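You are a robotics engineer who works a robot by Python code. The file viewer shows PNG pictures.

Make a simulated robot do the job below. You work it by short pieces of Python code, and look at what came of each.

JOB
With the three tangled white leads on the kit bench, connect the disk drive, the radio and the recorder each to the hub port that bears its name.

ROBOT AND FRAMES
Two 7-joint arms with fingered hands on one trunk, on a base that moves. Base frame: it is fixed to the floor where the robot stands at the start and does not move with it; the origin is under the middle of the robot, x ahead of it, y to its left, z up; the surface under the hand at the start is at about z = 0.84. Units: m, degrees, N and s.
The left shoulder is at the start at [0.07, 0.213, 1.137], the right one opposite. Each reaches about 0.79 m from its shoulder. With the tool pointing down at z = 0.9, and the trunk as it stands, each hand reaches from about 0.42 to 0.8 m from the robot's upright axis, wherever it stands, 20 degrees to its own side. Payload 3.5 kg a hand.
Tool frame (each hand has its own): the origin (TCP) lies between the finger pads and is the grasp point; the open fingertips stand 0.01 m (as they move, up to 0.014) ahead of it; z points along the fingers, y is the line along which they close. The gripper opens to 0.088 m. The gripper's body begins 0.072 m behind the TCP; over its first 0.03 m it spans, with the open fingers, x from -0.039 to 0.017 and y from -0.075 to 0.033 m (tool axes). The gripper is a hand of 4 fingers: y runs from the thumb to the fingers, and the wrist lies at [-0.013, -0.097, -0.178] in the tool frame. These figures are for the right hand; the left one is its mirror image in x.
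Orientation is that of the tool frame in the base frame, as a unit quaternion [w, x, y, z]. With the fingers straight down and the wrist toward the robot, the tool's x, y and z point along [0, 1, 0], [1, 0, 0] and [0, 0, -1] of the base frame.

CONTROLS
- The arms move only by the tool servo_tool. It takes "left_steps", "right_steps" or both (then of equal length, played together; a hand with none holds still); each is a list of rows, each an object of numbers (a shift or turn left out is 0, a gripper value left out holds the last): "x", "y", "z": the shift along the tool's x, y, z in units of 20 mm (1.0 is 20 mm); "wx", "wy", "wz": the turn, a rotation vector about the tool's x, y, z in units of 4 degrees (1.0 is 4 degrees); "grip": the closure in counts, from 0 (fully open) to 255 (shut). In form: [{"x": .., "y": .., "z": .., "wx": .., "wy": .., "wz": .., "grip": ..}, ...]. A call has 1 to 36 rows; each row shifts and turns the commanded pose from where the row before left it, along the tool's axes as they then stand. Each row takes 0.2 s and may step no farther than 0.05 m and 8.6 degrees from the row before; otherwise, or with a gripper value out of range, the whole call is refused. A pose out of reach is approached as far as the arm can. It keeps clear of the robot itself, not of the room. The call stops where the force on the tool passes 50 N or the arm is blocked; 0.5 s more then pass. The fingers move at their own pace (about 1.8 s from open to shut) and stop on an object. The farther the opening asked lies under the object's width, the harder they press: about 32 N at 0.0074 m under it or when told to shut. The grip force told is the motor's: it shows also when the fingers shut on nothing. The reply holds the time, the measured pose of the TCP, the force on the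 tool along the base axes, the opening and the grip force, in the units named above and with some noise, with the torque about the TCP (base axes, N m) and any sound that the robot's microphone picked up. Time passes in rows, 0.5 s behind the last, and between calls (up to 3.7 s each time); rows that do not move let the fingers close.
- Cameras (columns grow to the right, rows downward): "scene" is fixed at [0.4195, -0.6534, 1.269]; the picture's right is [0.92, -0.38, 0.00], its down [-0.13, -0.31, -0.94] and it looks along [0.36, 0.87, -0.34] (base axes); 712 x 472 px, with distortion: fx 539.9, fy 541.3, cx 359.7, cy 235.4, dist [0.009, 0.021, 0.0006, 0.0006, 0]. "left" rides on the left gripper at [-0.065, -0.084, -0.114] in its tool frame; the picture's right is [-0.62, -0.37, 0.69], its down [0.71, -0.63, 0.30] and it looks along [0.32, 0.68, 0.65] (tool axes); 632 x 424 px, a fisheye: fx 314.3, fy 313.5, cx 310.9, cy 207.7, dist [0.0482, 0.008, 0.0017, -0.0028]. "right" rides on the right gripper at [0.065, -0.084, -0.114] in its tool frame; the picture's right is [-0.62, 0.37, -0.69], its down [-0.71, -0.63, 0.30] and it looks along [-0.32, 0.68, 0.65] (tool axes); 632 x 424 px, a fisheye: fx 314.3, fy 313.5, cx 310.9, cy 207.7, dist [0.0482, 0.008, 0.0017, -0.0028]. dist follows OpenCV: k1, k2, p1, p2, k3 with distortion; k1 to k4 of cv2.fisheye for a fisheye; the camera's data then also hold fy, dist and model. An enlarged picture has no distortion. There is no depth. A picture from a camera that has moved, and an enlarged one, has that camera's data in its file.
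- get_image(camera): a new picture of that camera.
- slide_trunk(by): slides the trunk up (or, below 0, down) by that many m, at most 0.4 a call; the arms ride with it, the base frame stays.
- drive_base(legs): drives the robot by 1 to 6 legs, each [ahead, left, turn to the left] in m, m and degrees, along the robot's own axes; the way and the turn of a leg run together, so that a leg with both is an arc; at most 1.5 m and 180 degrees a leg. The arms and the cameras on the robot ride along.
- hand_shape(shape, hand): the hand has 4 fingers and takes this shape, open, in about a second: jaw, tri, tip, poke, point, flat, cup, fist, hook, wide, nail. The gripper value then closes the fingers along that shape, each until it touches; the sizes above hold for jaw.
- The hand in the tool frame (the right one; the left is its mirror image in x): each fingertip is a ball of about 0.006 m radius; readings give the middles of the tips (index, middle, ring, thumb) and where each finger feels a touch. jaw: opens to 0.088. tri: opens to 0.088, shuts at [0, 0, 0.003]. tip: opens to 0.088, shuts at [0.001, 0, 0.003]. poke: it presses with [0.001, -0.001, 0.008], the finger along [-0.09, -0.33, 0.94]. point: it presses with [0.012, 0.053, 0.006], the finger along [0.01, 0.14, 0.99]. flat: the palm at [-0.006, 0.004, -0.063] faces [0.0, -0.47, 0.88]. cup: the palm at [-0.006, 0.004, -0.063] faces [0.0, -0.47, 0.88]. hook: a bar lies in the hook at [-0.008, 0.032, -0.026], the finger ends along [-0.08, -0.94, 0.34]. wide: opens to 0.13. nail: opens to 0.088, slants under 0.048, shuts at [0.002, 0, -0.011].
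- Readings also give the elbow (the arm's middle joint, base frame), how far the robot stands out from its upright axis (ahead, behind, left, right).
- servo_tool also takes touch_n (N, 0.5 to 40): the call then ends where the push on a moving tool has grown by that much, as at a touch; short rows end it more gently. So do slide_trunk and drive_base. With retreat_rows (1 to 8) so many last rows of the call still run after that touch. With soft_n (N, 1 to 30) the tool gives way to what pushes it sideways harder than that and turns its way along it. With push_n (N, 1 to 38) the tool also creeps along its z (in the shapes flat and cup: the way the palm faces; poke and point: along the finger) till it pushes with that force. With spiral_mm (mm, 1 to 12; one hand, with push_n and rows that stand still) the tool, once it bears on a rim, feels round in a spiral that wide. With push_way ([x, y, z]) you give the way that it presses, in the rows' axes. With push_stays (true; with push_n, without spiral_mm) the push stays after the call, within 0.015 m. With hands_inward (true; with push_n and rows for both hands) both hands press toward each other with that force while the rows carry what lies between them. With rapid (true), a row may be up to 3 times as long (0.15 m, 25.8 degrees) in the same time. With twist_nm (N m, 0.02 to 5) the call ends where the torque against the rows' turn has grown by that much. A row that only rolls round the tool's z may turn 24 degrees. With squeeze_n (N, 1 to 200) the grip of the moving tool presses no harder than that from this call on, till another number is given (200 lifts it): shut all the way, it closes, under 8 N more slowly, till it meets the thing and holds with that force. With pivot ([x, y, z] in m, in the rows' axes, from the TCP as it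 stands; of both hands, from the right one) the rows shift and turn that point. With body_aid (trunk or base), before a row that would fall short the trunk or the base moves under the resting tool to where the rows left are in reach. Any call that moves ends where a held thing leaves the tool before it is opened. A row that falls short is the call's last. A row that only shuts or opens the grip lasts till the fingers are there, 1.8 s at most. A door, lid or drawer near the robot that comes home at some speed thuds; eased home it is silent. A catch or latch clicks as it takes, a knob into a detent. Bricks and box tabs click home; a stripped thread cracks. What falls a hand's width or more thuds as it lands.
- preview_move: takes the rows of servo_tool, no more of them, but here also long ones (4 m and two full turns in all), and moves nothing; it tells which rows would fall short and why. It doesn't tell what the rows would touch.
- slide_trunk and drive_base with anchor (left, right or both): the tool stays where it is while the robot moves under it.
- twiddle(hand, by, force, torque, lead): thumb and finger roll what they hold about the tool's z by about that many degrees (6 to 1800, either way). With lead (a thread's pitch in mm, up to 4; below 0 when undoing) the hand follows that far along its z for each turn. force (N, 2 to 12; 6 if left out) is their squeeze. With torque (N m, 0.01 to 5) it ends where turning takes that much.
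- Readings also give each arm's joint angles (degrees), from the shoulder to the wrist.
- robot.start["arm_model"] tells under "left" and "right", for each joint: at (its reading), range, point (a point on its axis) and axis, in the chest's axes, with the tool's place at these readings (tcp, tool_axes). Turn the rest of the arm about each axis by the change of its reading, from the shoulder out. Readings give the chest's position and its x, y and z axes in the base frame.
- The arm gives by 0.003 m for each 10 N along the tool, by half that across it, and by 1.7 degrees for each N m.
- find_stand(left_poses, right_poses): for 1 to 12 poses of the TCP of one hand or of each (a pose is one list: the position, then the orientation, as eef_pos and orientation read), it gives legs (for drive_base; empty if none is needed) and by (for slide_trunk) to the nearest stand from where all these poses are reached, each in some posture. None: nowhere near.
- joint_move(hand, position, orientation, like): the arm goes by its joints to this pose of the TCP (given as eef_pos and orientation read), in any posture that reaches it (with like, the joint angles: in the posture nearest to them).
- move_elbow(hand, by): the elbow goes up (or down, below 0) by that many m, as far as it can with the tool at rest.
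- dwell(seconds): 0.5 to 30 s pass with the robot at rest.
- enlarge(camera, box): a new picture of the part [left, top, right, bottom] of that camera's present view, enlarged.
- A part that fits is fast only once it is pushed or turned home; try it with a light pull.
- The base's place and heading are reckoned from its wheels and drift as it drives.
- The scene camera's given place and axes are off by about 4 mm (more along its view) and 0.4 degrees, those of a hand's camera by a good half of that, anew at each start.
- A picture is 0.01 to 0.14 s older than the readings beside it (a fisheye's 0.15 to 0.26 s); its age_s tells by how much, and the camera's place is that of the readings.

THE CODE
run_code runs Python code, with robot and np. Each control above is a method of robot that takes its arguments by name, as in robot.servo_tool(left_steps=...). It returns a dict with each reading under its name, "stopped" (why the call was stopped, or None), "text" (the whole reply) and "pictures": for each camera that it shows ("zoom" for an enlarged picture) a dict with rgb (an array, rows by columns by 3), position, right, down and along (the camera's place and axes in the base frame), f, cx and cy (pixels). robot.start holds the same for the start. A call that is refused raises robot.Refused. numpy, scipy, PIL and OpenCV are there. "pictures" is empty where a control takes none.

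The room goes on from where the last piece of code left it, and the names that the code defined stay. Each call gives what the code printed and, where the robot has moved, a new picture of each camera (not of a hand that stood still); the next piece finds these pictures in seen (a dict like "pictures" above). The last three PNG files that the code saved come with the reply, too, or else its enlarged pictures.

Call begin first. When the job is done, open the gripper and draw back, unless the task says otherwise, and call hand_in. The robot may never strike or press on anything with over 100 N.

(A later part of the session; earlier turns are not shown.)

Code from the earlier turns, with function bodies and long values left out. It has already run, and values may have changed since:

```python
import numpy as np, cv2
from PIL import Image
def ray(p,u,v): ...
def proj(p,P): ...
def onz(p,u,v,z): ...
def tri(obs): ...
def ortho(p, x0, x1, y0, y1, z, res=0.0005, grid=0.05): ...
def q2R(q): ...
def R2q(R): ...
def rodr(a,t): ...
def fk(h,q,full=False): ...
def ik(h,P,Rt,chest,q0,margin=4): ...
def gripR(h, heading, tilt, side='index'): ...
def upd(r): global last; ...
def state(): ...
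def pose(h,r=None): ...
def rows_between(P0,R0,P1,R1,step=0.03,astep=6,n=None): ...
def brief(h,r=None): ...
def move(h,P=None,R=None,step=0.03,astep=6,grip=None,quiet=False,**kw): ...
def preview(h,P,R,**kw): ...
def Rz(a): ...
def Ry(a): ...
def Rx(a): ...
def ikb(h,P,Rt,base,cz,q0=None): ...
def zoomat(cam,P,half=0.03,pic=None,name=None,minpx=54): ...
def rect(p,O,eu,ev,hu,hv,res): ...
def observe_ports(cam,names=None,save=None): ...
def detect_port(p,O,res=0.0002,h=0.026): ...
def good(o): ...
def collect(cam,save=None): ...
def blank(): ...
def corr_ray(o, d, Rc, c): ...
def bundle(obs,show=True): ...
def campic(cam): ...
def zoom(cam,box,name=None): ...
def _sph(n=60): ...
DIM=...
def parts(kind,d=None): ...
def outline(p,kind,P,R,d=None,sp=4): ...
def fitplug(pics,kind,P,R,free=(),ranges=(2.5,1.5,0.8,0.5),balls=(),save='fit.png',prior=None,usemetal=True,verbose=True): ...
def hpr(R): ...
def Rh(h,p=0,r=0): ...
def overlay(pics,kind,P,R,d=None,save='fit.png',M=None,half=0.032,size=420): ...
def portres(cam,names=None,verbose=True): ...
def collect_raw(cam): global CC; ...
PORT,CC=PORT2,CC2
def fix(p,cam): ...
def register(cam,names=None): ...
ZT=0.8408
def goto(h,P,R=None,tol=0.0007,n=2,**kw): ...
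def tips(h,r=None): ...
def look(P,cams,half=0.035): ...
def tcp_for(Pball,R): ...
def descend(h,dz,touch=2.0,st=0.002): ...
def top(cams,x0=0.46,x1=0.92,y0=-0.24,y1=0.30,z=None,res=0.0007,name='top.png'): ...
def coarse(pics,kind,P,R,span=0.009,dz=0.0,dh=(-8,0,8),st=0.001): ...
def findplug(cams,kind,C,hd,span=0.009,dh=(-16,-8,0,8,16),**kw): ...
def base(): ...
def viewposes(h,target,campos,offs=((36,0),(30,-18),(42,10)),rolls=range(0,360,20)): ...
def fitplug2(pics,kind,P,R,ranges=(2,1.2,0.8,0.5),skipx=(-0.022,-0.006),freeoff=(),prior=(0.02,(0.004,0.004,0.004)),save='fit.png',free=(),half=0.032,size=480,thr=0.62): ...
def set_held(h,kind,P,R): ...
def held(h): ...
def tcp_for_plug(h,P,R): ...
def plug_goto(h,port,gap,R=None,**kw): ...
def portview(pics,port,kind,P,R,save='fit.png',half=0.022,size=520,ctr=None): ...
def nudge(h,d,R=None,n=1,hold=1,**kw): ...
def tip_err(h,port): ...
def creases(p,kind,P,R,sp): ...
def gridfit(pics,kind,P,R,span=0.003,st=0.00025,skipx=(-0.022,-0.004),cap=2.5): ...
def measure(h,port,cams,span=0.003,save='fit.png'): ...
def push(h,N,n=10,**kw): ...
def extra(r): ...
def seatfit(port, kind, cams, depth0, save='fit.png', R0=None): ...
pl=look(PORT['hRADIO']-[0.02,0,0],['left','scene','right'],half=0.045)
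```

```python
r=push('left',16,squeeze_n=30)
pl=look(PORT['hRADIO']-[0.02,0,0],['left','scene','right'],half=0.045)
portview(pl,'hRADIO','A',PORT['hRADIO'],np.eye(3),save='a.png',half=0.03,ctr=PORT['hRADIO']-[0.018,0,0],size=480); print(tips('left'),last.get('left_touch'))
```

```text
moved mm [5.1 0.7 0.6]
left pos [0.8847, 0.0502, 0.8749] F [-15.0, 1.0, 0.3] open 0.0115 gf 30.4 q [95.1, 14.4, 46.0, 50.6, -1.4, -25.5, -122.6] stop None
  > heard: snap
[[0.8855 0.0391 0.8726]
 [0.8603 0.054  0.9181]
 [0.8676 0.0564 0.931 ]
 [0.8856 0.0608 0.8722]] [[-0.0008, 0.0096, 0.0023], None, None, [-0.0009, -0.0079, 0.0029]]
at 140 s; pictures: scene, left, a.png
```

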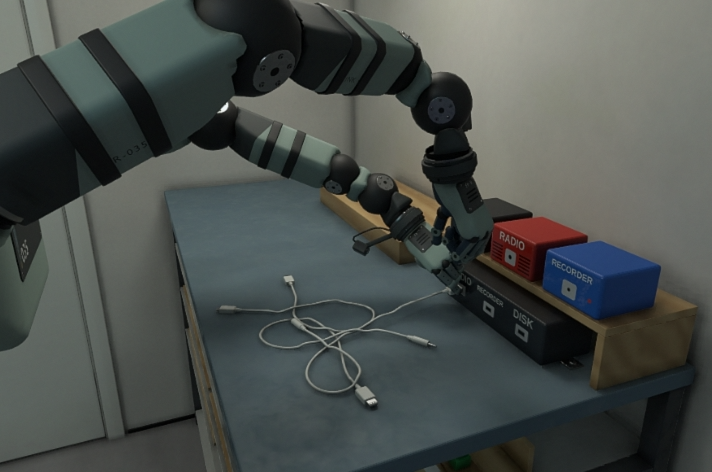

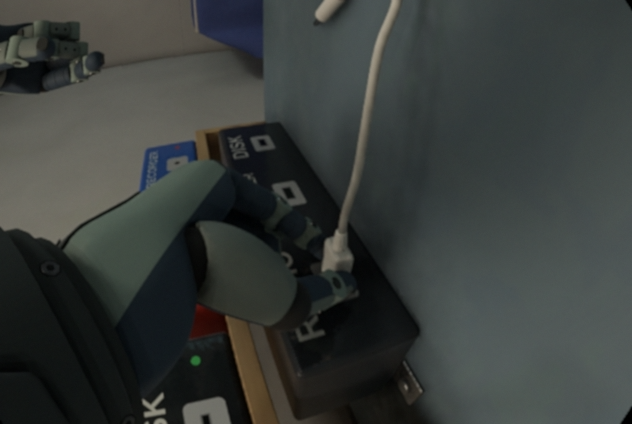

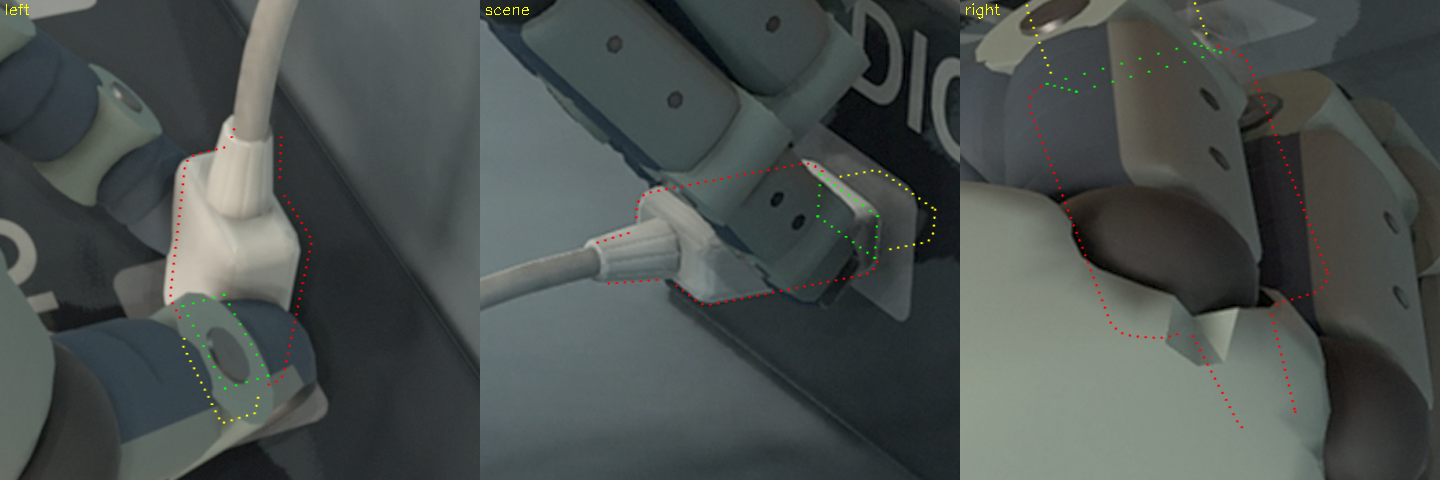

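```python
def ease(h,target=2.0,maxback=0.008):
    x0=pose(h)[0][0]
    for i in range(14):
        F=np.array(last[h+'_wrist_force'])
        if F[0]>target-0.8 or x0-pose(h)[0][0]>maxback: break
        d=np.clip((F[0]-target)*0.00012,-0.0012,-0.0004)
        P,R=pose(h); upd(robot.servo_tool(**{h+'_steps':rows_between(P,R,P+[d,0,0],R,n=1)+[{},{},{}]}))
        print('  back mm',round((x0-pose(h)[0][0])*1000,1),'F',last[h+'_wrist_force']); extra(last)
state(); ease('left')
pl=look(PORT['hRADIO']-[0.02,0,0],['left','scene'],half=0.045)
portview(pl,'hRADIO','A',PORT['hRADIO'],np.eye(3),save='a.png',half=0.03,ctr=PORT['hRADIO']-[0.018,0,0],size=480)
```

```text
back mm 0.2 F [-14.0, -0.2, 1.0]
  back mm 0.4 F [-12.3, 0.1, 0.3]
  back mm 1.2 F [-10.8, 0.4, -0.8]
  back mm 1.2 F [-10.4, 0.6, 0.4]
  back mm 1.4 F [-9.1, -1.6, 0.2]
  back mm 2.1 F [-4.8, -0.4, 0.5]
  back mm 2.4 F [-1.9, -1.1, -1.3]
  back mm 2.5 F [-1.1, -2.3, -3.1]
  back mm 2.3 F [-1.6, -4.3, -2.2]
  back mm 2.3 F [-3.0, -2.5, -3.4]
  back mm 2.5 F [-0.6, -2.4, -2.5]
  back mm 3.1 F [1.3, -3.3, -2.6]
at 151 s; pictures: scene, a.png
```

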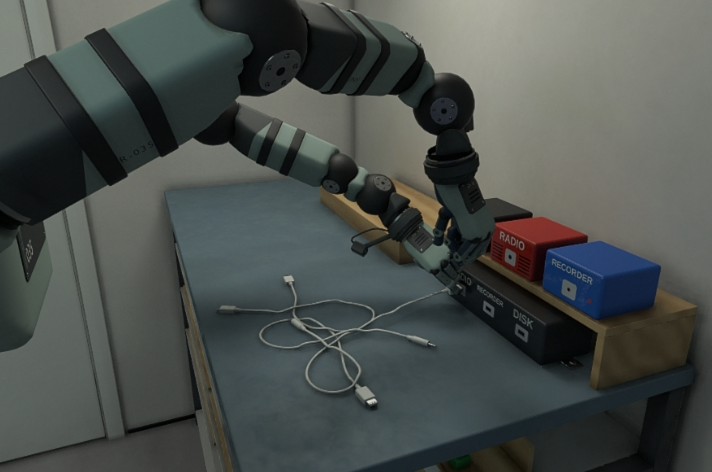

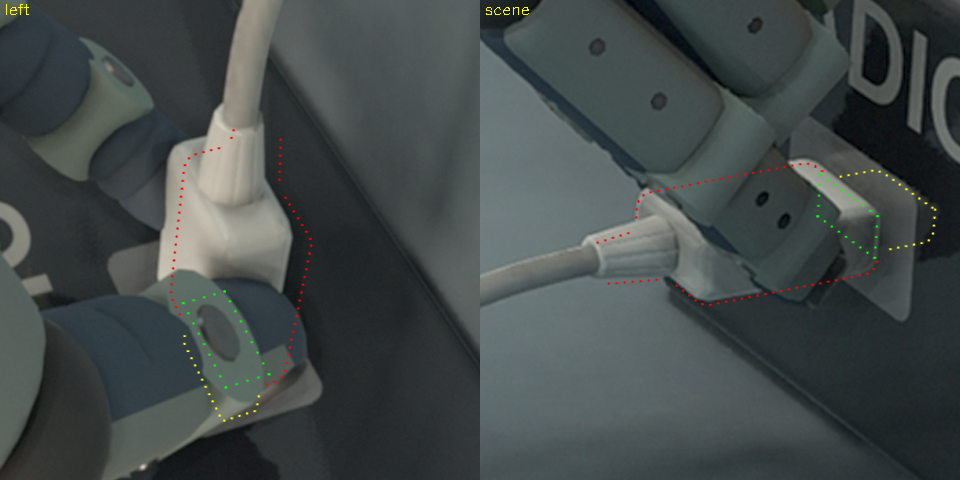

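```python
upd(robot.servo_tool(left_steps=[{'grip':165},{}])); brief('left'); extra(last)
P,R=pose('left'); move('left',P+[-0.012,0,0.025],step=0.006); move('left',P+[-0.06,0.03,0.08],step=0.02); extra(last)
Ps,Rs=seatfit('hRADIO','A',['right','scene'],0)
```

```text
left pos [0.8825, 0.0504, 0.8745] F [-0.2, 0.3, 0.3] open 0.0334 gf 0.0 q [96.6, 15.9, 45.4, 55.0, -1.8, -22.5, -122.7] stop None
left pos [0.8681, 0.0506, 0.9016] F [0.3, -0.9, 0.0] open 0.0334 gf 0.1 q [102.1, 18.6, 44.7, 63.2, -0.4, -19.9, -121.6] stop None
  err mm [-2.4  0.2  2.1] deg 0.0
left pos [0.8254, 0.0807, 0.9551] F [-0.1, 0.3, 0.3] open 0.0334 gf 0.0 q [115.6, 28.8, 41.7, 83.0, 2.1, -16.0, -121.2] stop None
  err mm [2.9 0.3 0.6] deg 0.16
hRADIO gap mm -0.8 heading -4.0 pitch 0.0 score 0.71
at 156 s; pictures: scene, left, fit.png
```

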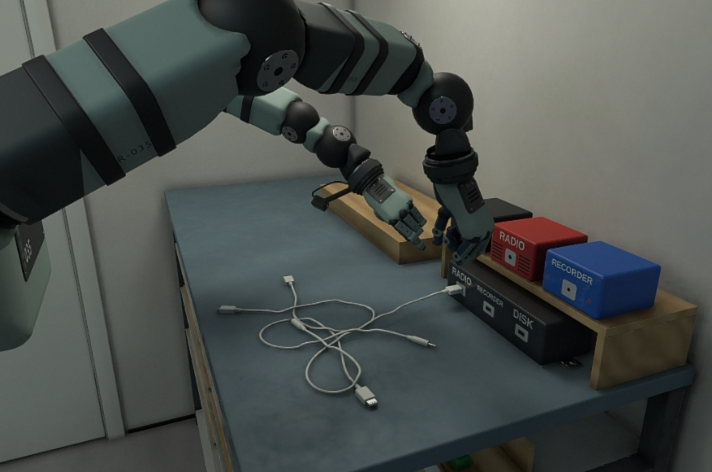

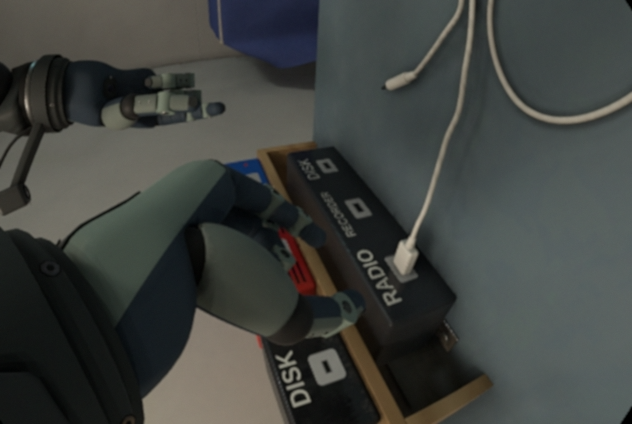

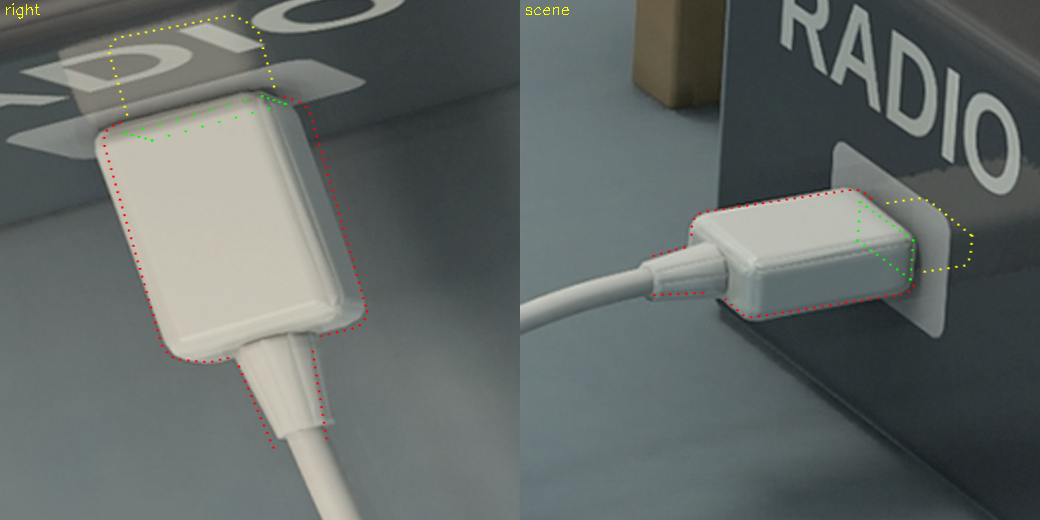

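```python
move('left',[0.70,0.22,1.06],gripR('left',70,0,'ring'))
move('right',[0.66,-0.12,1.02],Ry(18)@gripR('right',-90,0,'ring'))
state()
zt=zoomat('right',[0.66,0.0,ZT],0.2)
Image.fromarray(ortho(zt,0.48,0.85,-0.2,0.22,ZT+0.003,0.0004)).save('a.png')
top(['right','left'])
```

```text
left pos [0.6981, 0.2199, 1.0597] F [0.1, 0.1, 0.0] open 0.0334 gf 0.0 q [146.1, 49.5, 45.9, 108.0, 49.5, -11.0, -50.4] stop None
  err mm [-1.9 -0.1 -0.3] deg 0.28
right pos [0.6609, -0.1192, 1.02] F [0.4, 0.1, 0.5] open 0.028 gf 0.1 q [143.6, 14.3, 43.6, 104.4, 47.2, -23.8, -4.8] stop None
  err mm [0.9 0.8 0. ] deg 0.39
at 163 s; pictures: scene, right, left, a.png, top.png
```

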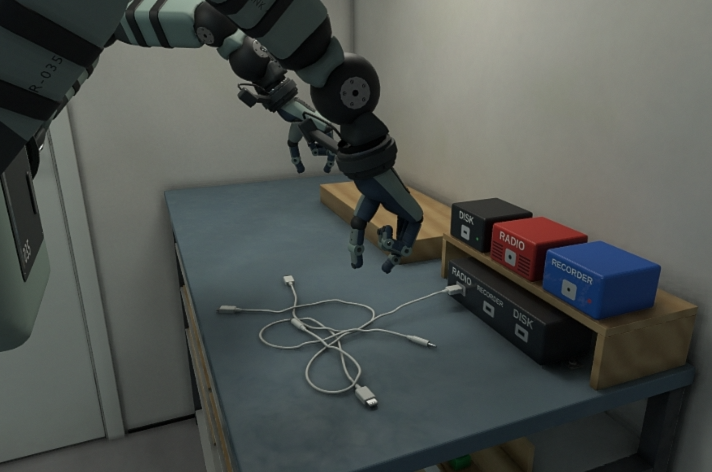

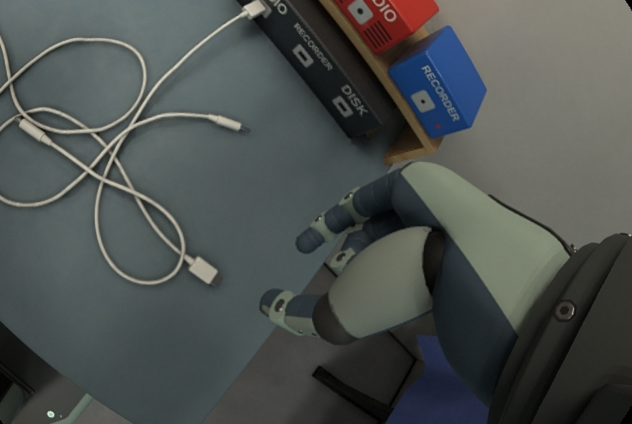

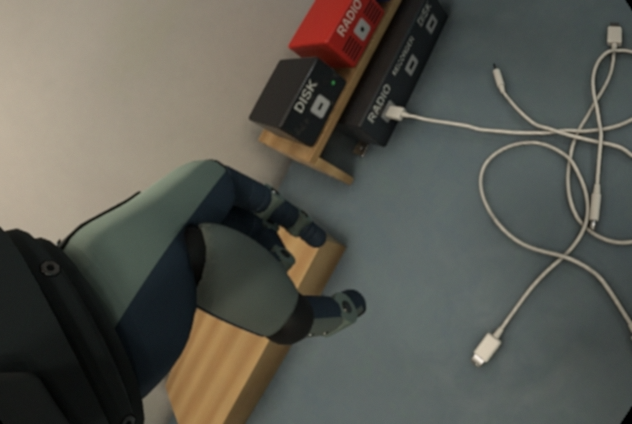

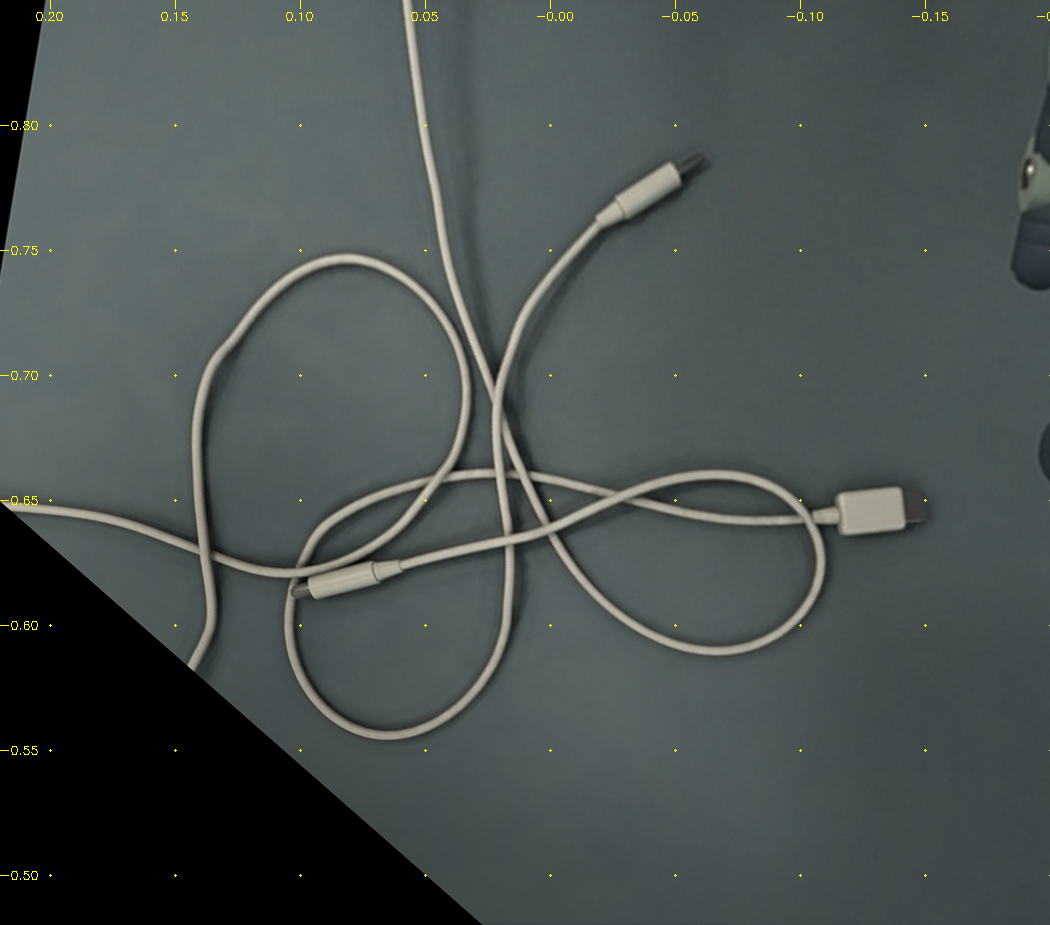

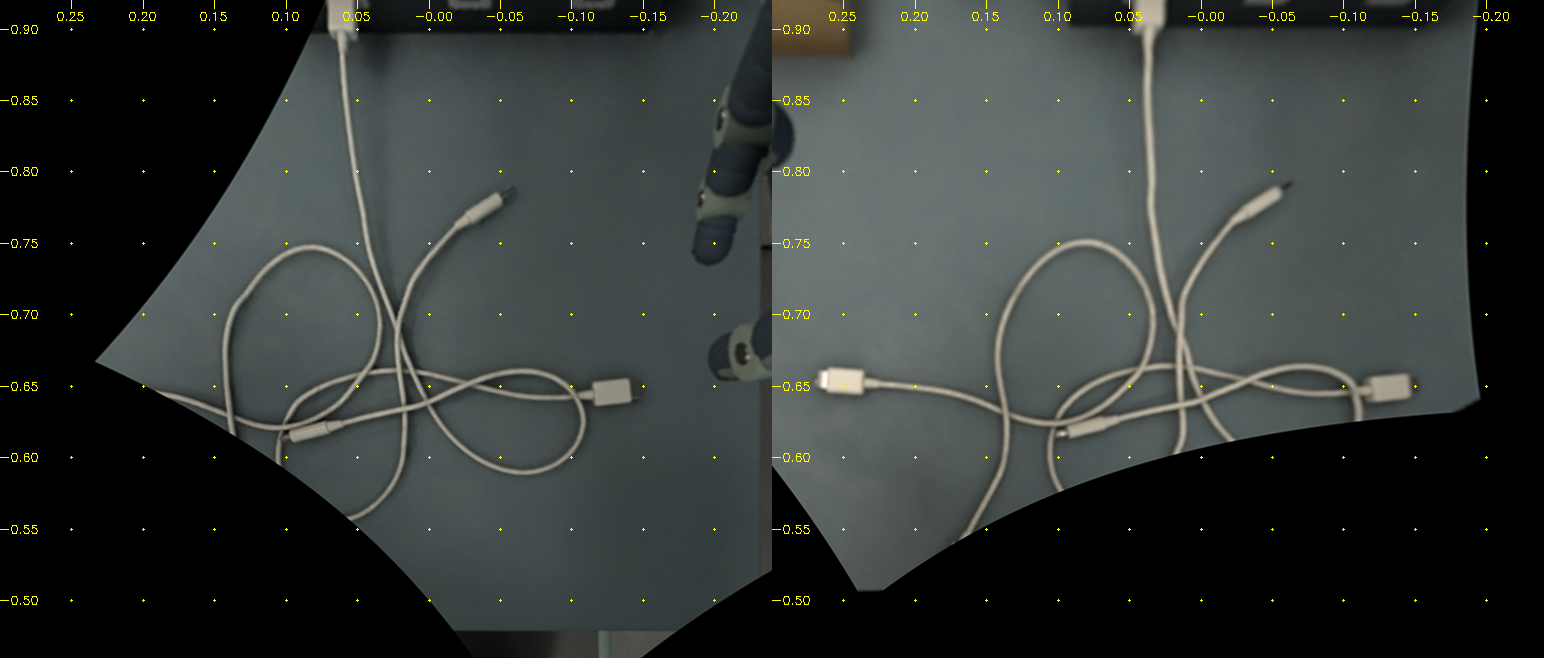

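```python
move('right',[0.70,-0.24,1.05],gripR('right',-70,5,'ring'))
Cc=np.array([0.527,0.173,ZT+0.004])
for tl in (10,0):
    Rg=gripR('left',158,tl,'ring')
    print(tl,preview('left',Cc+[0,0,0.005],Rg))
    print(ikb('left',Cc,Rg,base(),1.137,np.array(last['left_joint angles'])))
print(ikb('left',[0.75,0.48,0.85],gripR('left',80,5,'ring'),base(),1.137,np.array(last['left_joint angles'])))
```

```text
right pos [0.7015, -0.2412, 1.0498] F [0.1, -0.4, 0.0] open 0.028 gf 0.1 q [152.8, 36.9, 30.5, 111.2, 36.1, -9.1, -42.3] stop None
  err mm [ 1.5 -1.2 -0.2] deg 0.35
10 every row is in reach
left fingertips at the last pose, as now bent (base frame): [[0.534, 0.195, 0.845], [0.524, 0.171, 0.888], [0.512, 0.174, 0.898], [0.517, 0.154, 0.846]]
(array([115.8932,   0.771 ,  45.3663, 124.027 ,  77.41  ,  -9.0982,
        84.1736]), np.float64(1.6934579975481477e-05), np.float64(0.031371179746192225))
0 every row is in reach
left fingertips at the last pose, as now bent (base frame): [[0.534, 0.195, 0.845], [0.518, 0.174, 0.887], [0.504, 0.177, 0.895], [0.518, 0.155, 0.846]]
(array([117.4901,   0.0389,  44.2645, 131.8574,  75.0706,   0.0011,
        97.3823]), np.float64(2.113809257441761e-05), np.float64(0.03997673306796787))
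(array([111.7145,  58.268 ,  32.1806,  67.5978,  18.5215, -15.0068,
       -77.2023]), np.float64(1.0652700841311826e-05), np.float64(0.010255688854470233))
at 164 s; pictures: scene, right
```

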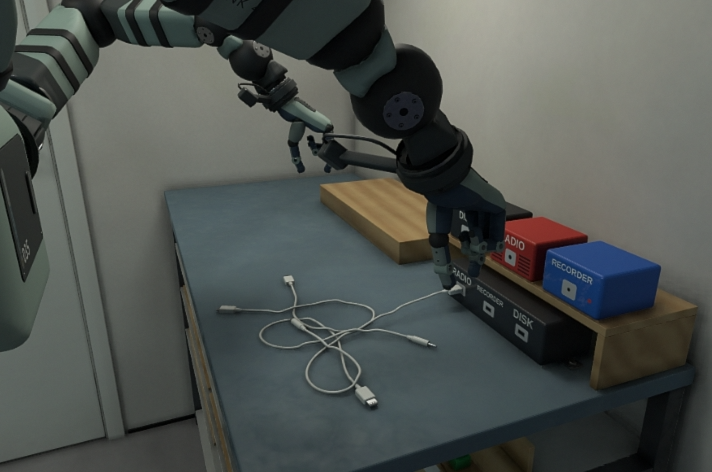

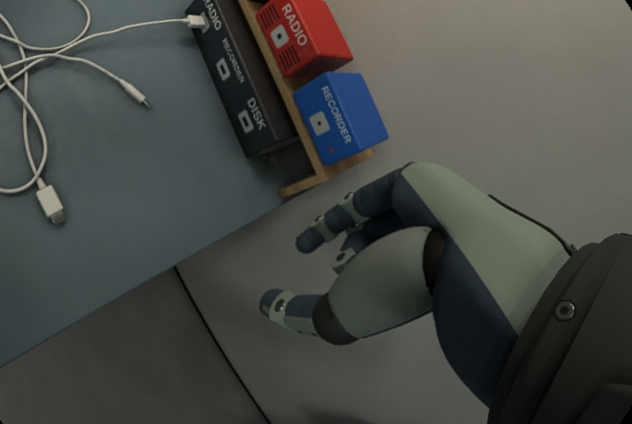

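```python
Rg=gripR('left',158,8,'ring')
goto('left',Cc+[0,0,0.05],Rg,grip=182)
Pf,Rf=findplug(['left','scene'],'C',Cc,158)
pics=look(Pf-Rf[:,0]*0.012,['left','scene'],half=0.04)
Pf,Rf,dC=fitplug(pics,'C',Pf,Rf,free=('L','W','H'),ranges=(1.2,0.8,0.5),usemetal=False,save='a.png')
```

```text
left pos [0.5244, 0.1714, 0.8935] F [-0.1, 0.2, -0.3] open 0.025 gf 0.0 q [130.7, -0.9, 44.0, 132.2, 68.8, -15.2, 86.8] stop None
  err mm [-2.6 -1.6 -1.3] deg 0.26
P [0.516  0.1811 0.844 ] hpr [149.8  -2.4  -2.6] {} n [46, 93] med 0.118
P [0.5159 0.1791 0.8448] hpr [152.7  -1.   -9.5] {'L': np.float64(22.86), 'W': np.float64(11.34), 'H': np.float64(9.53)} n [51, 75] med 0.089
at 170 s; pictures: scene, left, fit.png, a.png
```

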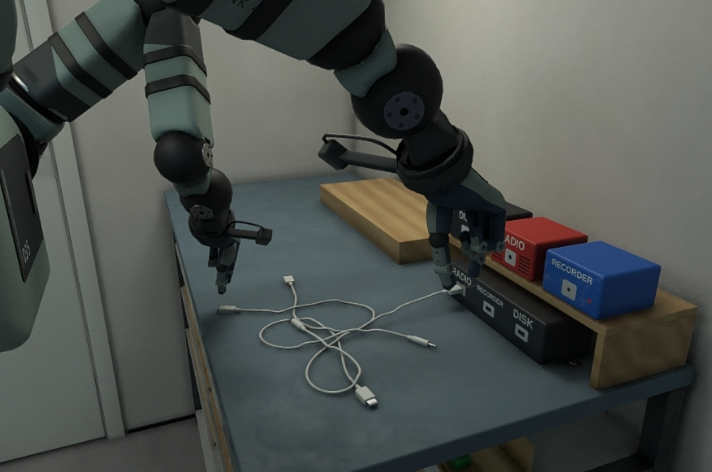

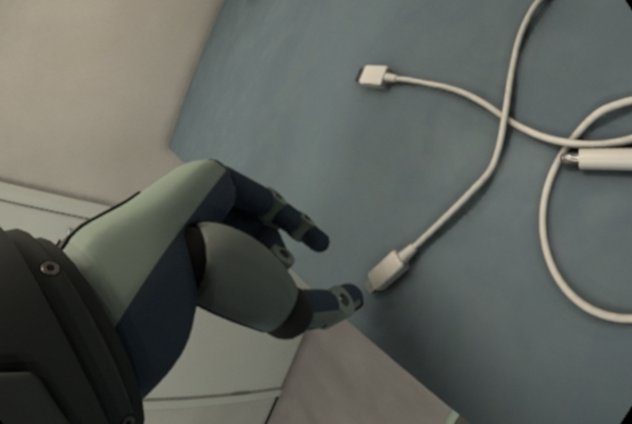

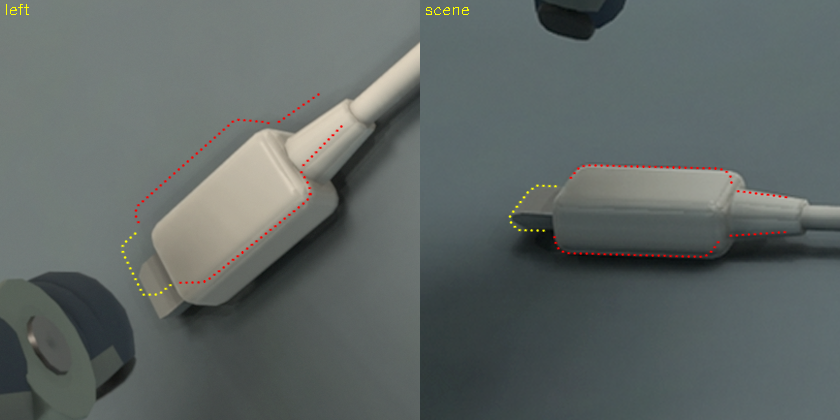

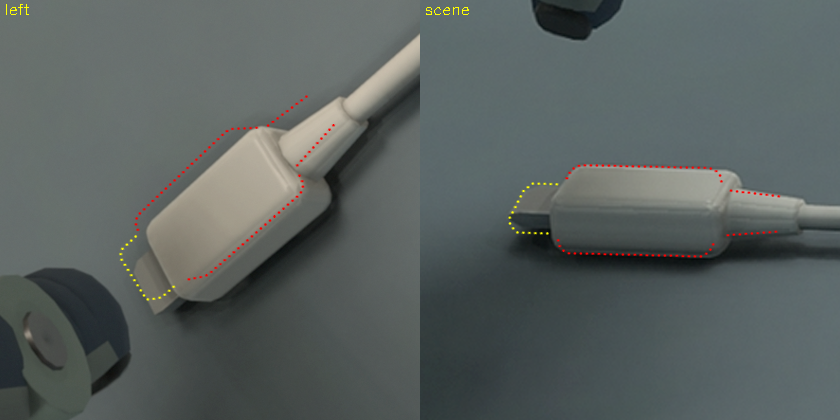

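```python
DIM['C'].update(L=24,W=13,H=8.8,Lm=6.5,r1=2.3)
def ontable(cam,kind,C,hd,span=0.01,dh=24,save='fit.png',z=None,pitch=0):
    d=DIM[kind]; z=ZT+d.get('H',d['W'])/2000 if z is None else z
    C=np.array([C[0],C[1],z]); p=zoomat(cam,C,0.045); L=d['L']/2000
    im=cv2.GaussianBlur((p['rgb'][...,0]/255.).astype(np.float32)**0.7*255,(0,0),1.5)
    for sp,st,dhs,w in ((span,0.001,np.arange(-dh,dh+.1,4),0.9),(0.0015,0.00025,np.arange(-4,4.1,1),0.4)):
        g=np.arange(-sp,sp+1e-9,st); D=np.array([[a,b,0] for a in g for b in g]); best=[]
        sc=p['f']/np.linalg.norm(C-p['position'])/1000
        for a in dhs:
            R=Rh(hd+a,pitch); ol=[o for o in outline(p,kind,C+R[:,0]*L,R,sp=0.8*sc)[0] if o[0]<2]
            q=np.array([o[4] for o in ol]); n=np.array([o[5] for o in ol]); off=proj(p,C+D)-proj(p,C)
            def smp(q):
                xy=(q[None]+off[:,None]).astype(np.float32); return cv2.remap(im,xy[...,0],xy[...,1],cv2.INTER_LINEAR,borderMode=cv2.BORDER_REPLICATE)
            s=np.tanh((smp(q-n*w*sc)-smp(q+n*w*sc))/25).mean(1); j=int(np.argmax(s)); best.append((s[j],a,j))
        s,a,j=max(best); hd+=a; C=C+D[j]
    R=Rh(hd,pitch); P=C+R[:,0]*L; print('centre',C,'heading',hd,'score',round(float(s),2))
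    ps=[p]+look(C,['scene'],half=0.045)
    if save: overlay(ps,kind,P,R,save=save)
    return P,R
Pf,Rf=ontable('left','C',Cc,152)
```

```text
centre [0.5265 0.17   0.8452] heading 153.0 score 0.92
at 170 s; pictures: fit.png
```

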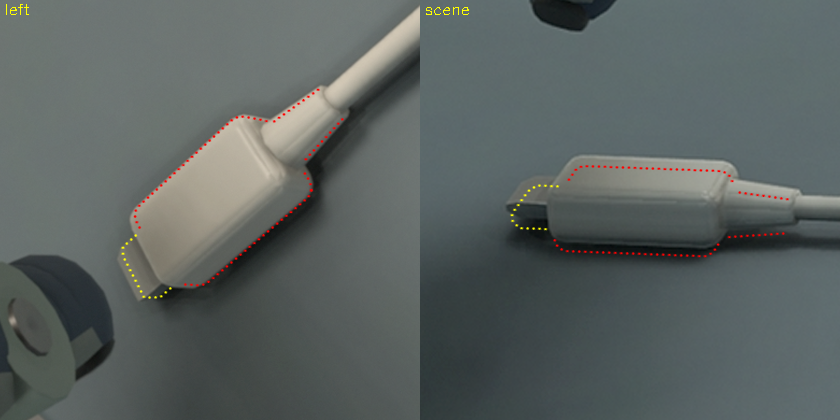

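```python
DIM['C'].update(L=25.2,r0=3.3)
def pick(h,kind,Pf,Rf,tilt,back=None,side='ring',squeeze=20,lift=0.012):
    back=DIM[kind]['L']/2000 if back is None else back
    hd=hpr(Rf)[0]; Rg=gripR(h,hd,tilt,side); C=Pf-Rf[:,0]*back; C[2]=ZT+0.007+0.010
    goto(h,tcp_for(C,Rg),Rg,step=0.012,tol=0.001)
    r=descend(h,0.015); print(' touch',r.get(h+'_touch'),' tips z',tips(h)[[0,3],2])
    if not r['stopped'] or tips(h)[[0,3],2].mean()>ZT+0.0105: print('NOT ON THE BENCH'); return False
    r=upd(robot.servo_tool(**{h+'_steps':[{'grip':255},{},{}]},squeeze_n=squeeze)); brief(h); extra(r)
    set_held(h,kind,Pf,Rf)
    P,R=pose(h); move(h,P+[0,0,lift],step=0.004); print(' touch',last.get(h+'_touch')); extra(last)
    overlay(look(held(h)[0]-Rf[:,0]*0.012,[h,'scene'],half=0.045),kind,*held(h)); return True
pick('left','C',Pf+Rf[:,0]*0.001,Rf,8)
```

```text
left pos [0.5258, 0.173, 0.8619] F [0.4, -0.1, -0.1] open 0.025 gf 0.0 q [125.0, -4.0, 40.8, 131.3, 67.6, -7.7, 87.0] stop None
  err mm [-0.8  3.   0.8] deg 0.51
left pos [0.5259, 0.1711, 0.8501] F [0.3, -0.2, 2.4] open 0.0249 gf 0.1 q [123.0, -4.9, 39.8, 130.3, 67.3, -6.3, 87.7] stop stopped in row 8 (left hand): the force on the tool changed by as much as was asked; the commanded pose now lies on the row's line, as far along as the tool got
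 touch [[-0.0018, 0.0196, 0.009], None, None, None]  tips z [0.8474 0.8481]
left pos [0.5259, 0.1722, 0.8505] F [-0.4, 0.8, 3.0] open 0.0061 gf 20.4 q [123.1, -5.0, 39.9, 130.5, 67.3, -6.3, 87.9] stop None
left pos [0.5255, 0.1703, 0.8612] F [-0.2, -0.1, -0.7] open 0.0062 gf 9.0 q [125.1, -4.1, 40.7, 131.5, 67.4, -7.7, 87.2] stop None
  err mm [-0.4 -1.9 -1.3] deg 0.28
 touch [[-0.0026, 0.0046, 0.0044], None, None, [-0.001, -0.0083, 0.0035]]
at 177 s; pictures: scene, left, fit.png
```

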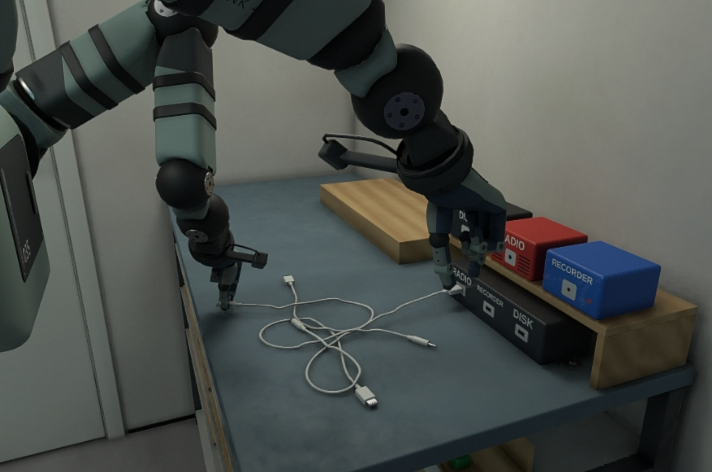

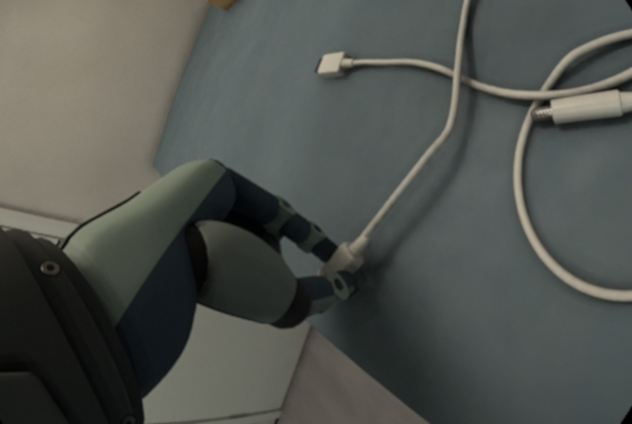

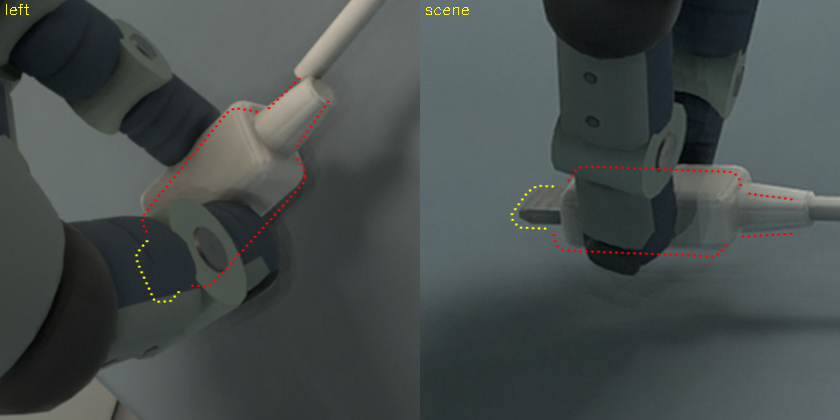

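```python
upd(robot.dwell(seconds=1.0)); brief('left')
overlay(look(held('left')[0]-Rf[:,0]*0.012,['left','scene'],half=0.045),'C',*held('left'))
```

```text
left pos [0.5256, 0.1703, 0.8611] F [-0.8, -0.3, -0.9] open 0.0074 gf 8.5 q [125.1, -4.1, 40.7, 131.5, 67.3, -7.7, 87.2] stop None
at 178 s; pictures: scene, fit.png
```

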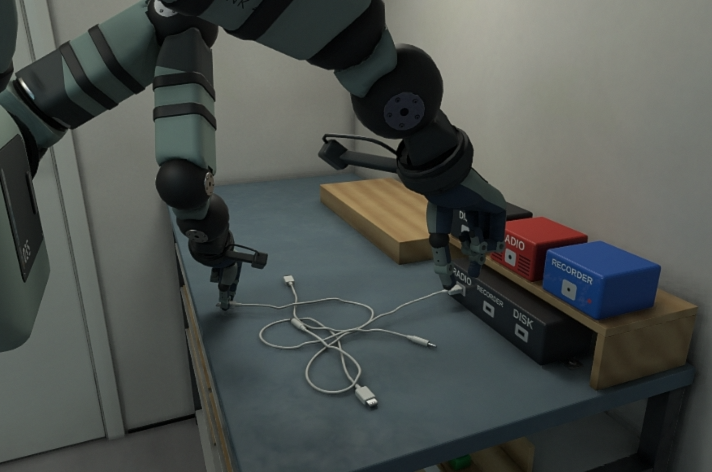

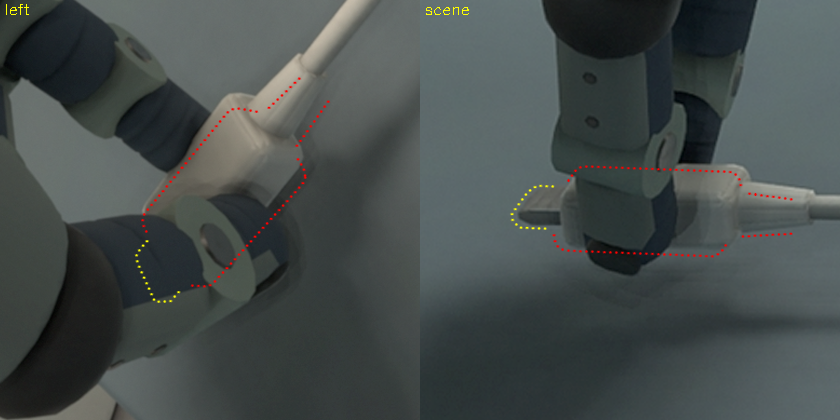

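```python
for P,hd in (([0.55,0.19,0.89],140),([0.63,0.24,0.895],110),([0.72,0.28,0.89],85),([0.76,0.38,0.875],80)):
    move('left',P,gripR('left',hd,8,'ring'),step=0.012,astep=5); extra(last)
```

```text
left pos [0.5501, 0.1916, 0.891] F [0.0, 0.1, -0.4] open 0.0074 gf 9.3 q [132.3, 1.5, 38.2, 135.6, 66.0, 0.0, 70.8] stop None
  err mm [0.1 1.6 1. ] deg 0.42
left pos [0.6279, 0.2407, 0.8956] F [0.4, -0.4, -0.3] open 0.0061 gf 9.1 q [135.1, 22.3, 25.7, 129.0, 52.0, 23.0, 17.5] stop None
  err mm [-2.1  0.7  0.6] deg 0.54
left pos [0.721, 0.2792, 0.8884] F [1.0, 0.4, -1.1] open 0.0061 gf 8.9 q [132.2, 36.5, 19.3, 108.0, 25.6, 15.0, -38.1] stop None
  err mm [ 1.  -0.8 -1.6] deg 0.24
left pos [0.7596, 0.3788, 0.875] F [-0.8, 0.8, 0.5] open 0.0062 gf 8.8 q [127.0, 43.2, 12.8, 87.7, 12.8, -1.6, -56.2] stop None
  err mm [-0.4 -1.2  0. ] deg 0.42
at 187 s; pictures: scene, left
```

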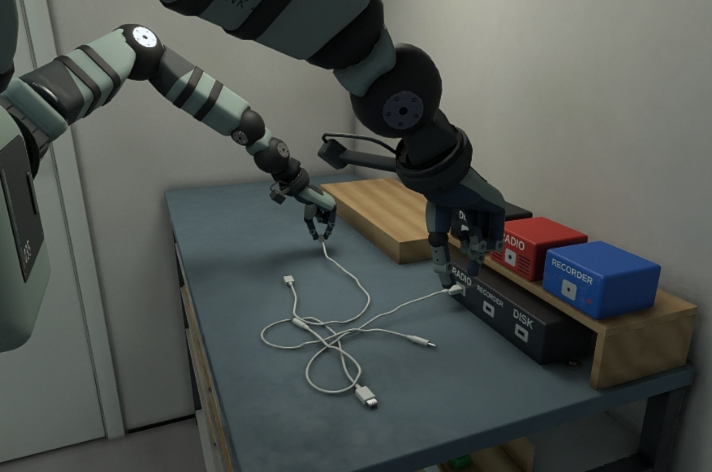

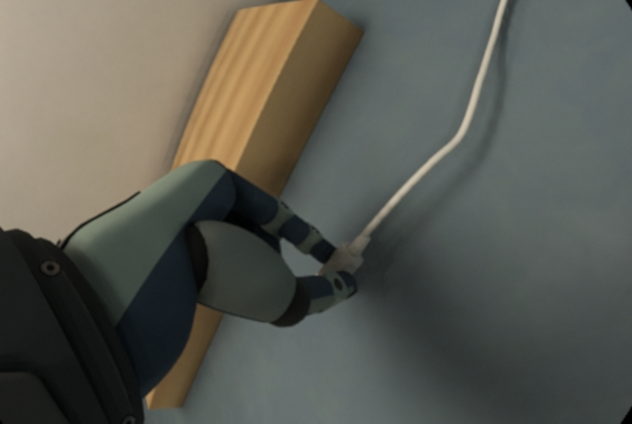

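```python
move('left',[0.75,0.52,0.87],gripR('left',85,8,'ring'),step=0.01); state()
zs=zoom('scene',[200,200,460,420],'a.png')
```

```text
left pos [0.7529, 0.5204, 0.8727] F [0.1, 0.6, -0.7] open 0.0055 gf 9.4 q [120.8, 50.9, 7.9, 65.3, 4.7, -17.9, -62.0] stop None
  err mm [2.9 0.4 2.7] deg 0.46
at 191 s; pictures: scene, left, a.png
```

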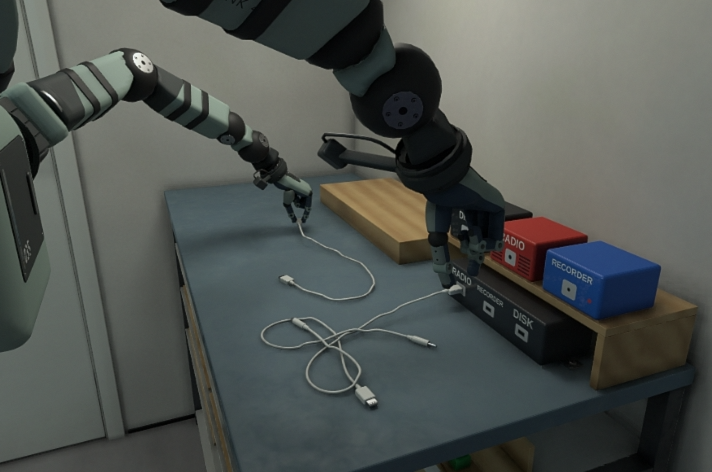

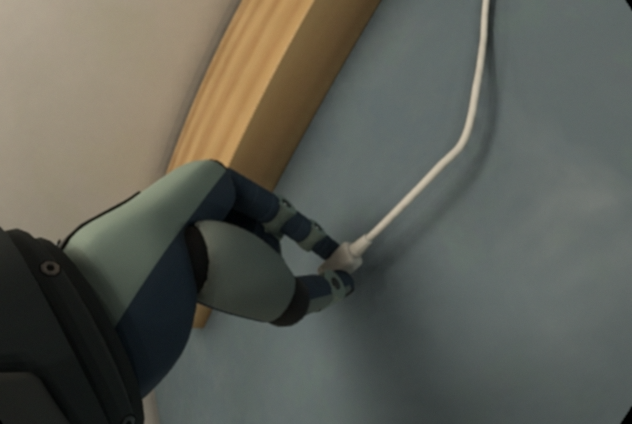

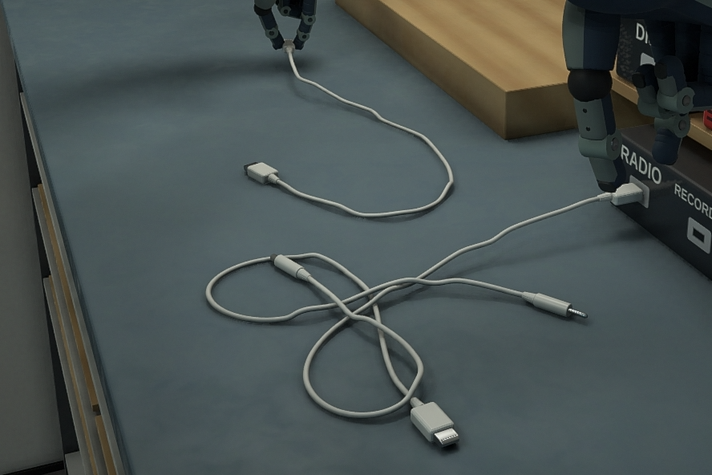

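```python
def place(h,open_to=178,up=0.05):
    P,R=pose(h); move(h,[P[0],P[1],ZT+0.018],step=0.006,quiet=True)
    r=descend(h,0.014,touch=1.5)
    upd(robot.servo_tool(**{h+'_steps':[{'grip':open_to},{}]})); brief(h); extra(last)
    P,R=pose(h); move(h,P+[0,0,up],step=0.01); extra(last)
place('left',185)
move('left',[0.70,0.34,1.05],gripR('left',70,0,'ring'))
Cj=np.array([0.775,-0.04,ZT+0.005])
goto('right',Cj+[0,0,0.05],gripR('right',-55,8,'ring'),grip=192); state()
Pf,Rf=ontable('right','J',Cj,-55)
pics=look(Pf-Rf[:,0]*0.012,['right','scene'],half=0.045)
Pf_,Rf_,dJ=fitplug(pics,'J',Pf,Rf,free=('L','W'),ranges=(1.2,0.8,0.5),usemetal=False,save='a.png')
```

```text
left pos [0.7513, 0.5222, 0.852] F [0.9, -0.3, 1.5] open 0.0057 gf 8.9 q [116.7, 51.0, 9.1, 63.9, 2.4, -16.8, -61.5] stop stopped in row 6 (left hand): the force on the tool changed by as much as was asked; the commanded pose now lies on the row's line, as far along as the tool got
left pos [0.7513, 0.5225, 0.8516] F [0.2, 0.3, 0.1] open 0.0261 gf 0.0 q [116.6, 51.0, 9.1, 63.8, 2.4, -16.7, -61.5] stop None
left pos [0.7527, 0.5202, 0.9005] F [-1.0, -0.5, 0.2] open 0.025 gf 0.0 q [126.5, 50.1, 5.3, 67.1, 6.7, -19.5, -61.8] stop None
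  err mm [ 1.4 -2.3 -1.1] deg 0.0
left pos [0.7011, 0.3426, 1.0496] F [-0.4, -0.3, -0.7] open 0.025 gf 0.0 q [162.1, 43.5, 4.1, 99.2, 20.2, -25.7, -57.7] stop None
  err mm [ 1.1  2.6 -0.4] deg 0.33
right pos [0.7735, -0.039, 0.8961] F [-0.1, -0.2, -0.6] open 0.022 gf 0.0 q [118.3, 5.0, 39.1, 86.0, 23.6, 1.8, -41.2] stop None
  err mm [-1.5  1.   0.3] deg 0.15
centre [ 0.7735 -0.039   0.8458] heading -57.0 score 0.96
P [ 0.7803 -0.0502  0.8464] hpr [-57.4   0.3 -11.8] {'L': np.float64(26.19), 'W': np.float64(9.32)} n [113, 87] med 0.012
at 204 s; pictures: scene, right, left, fit.png, a.png
```

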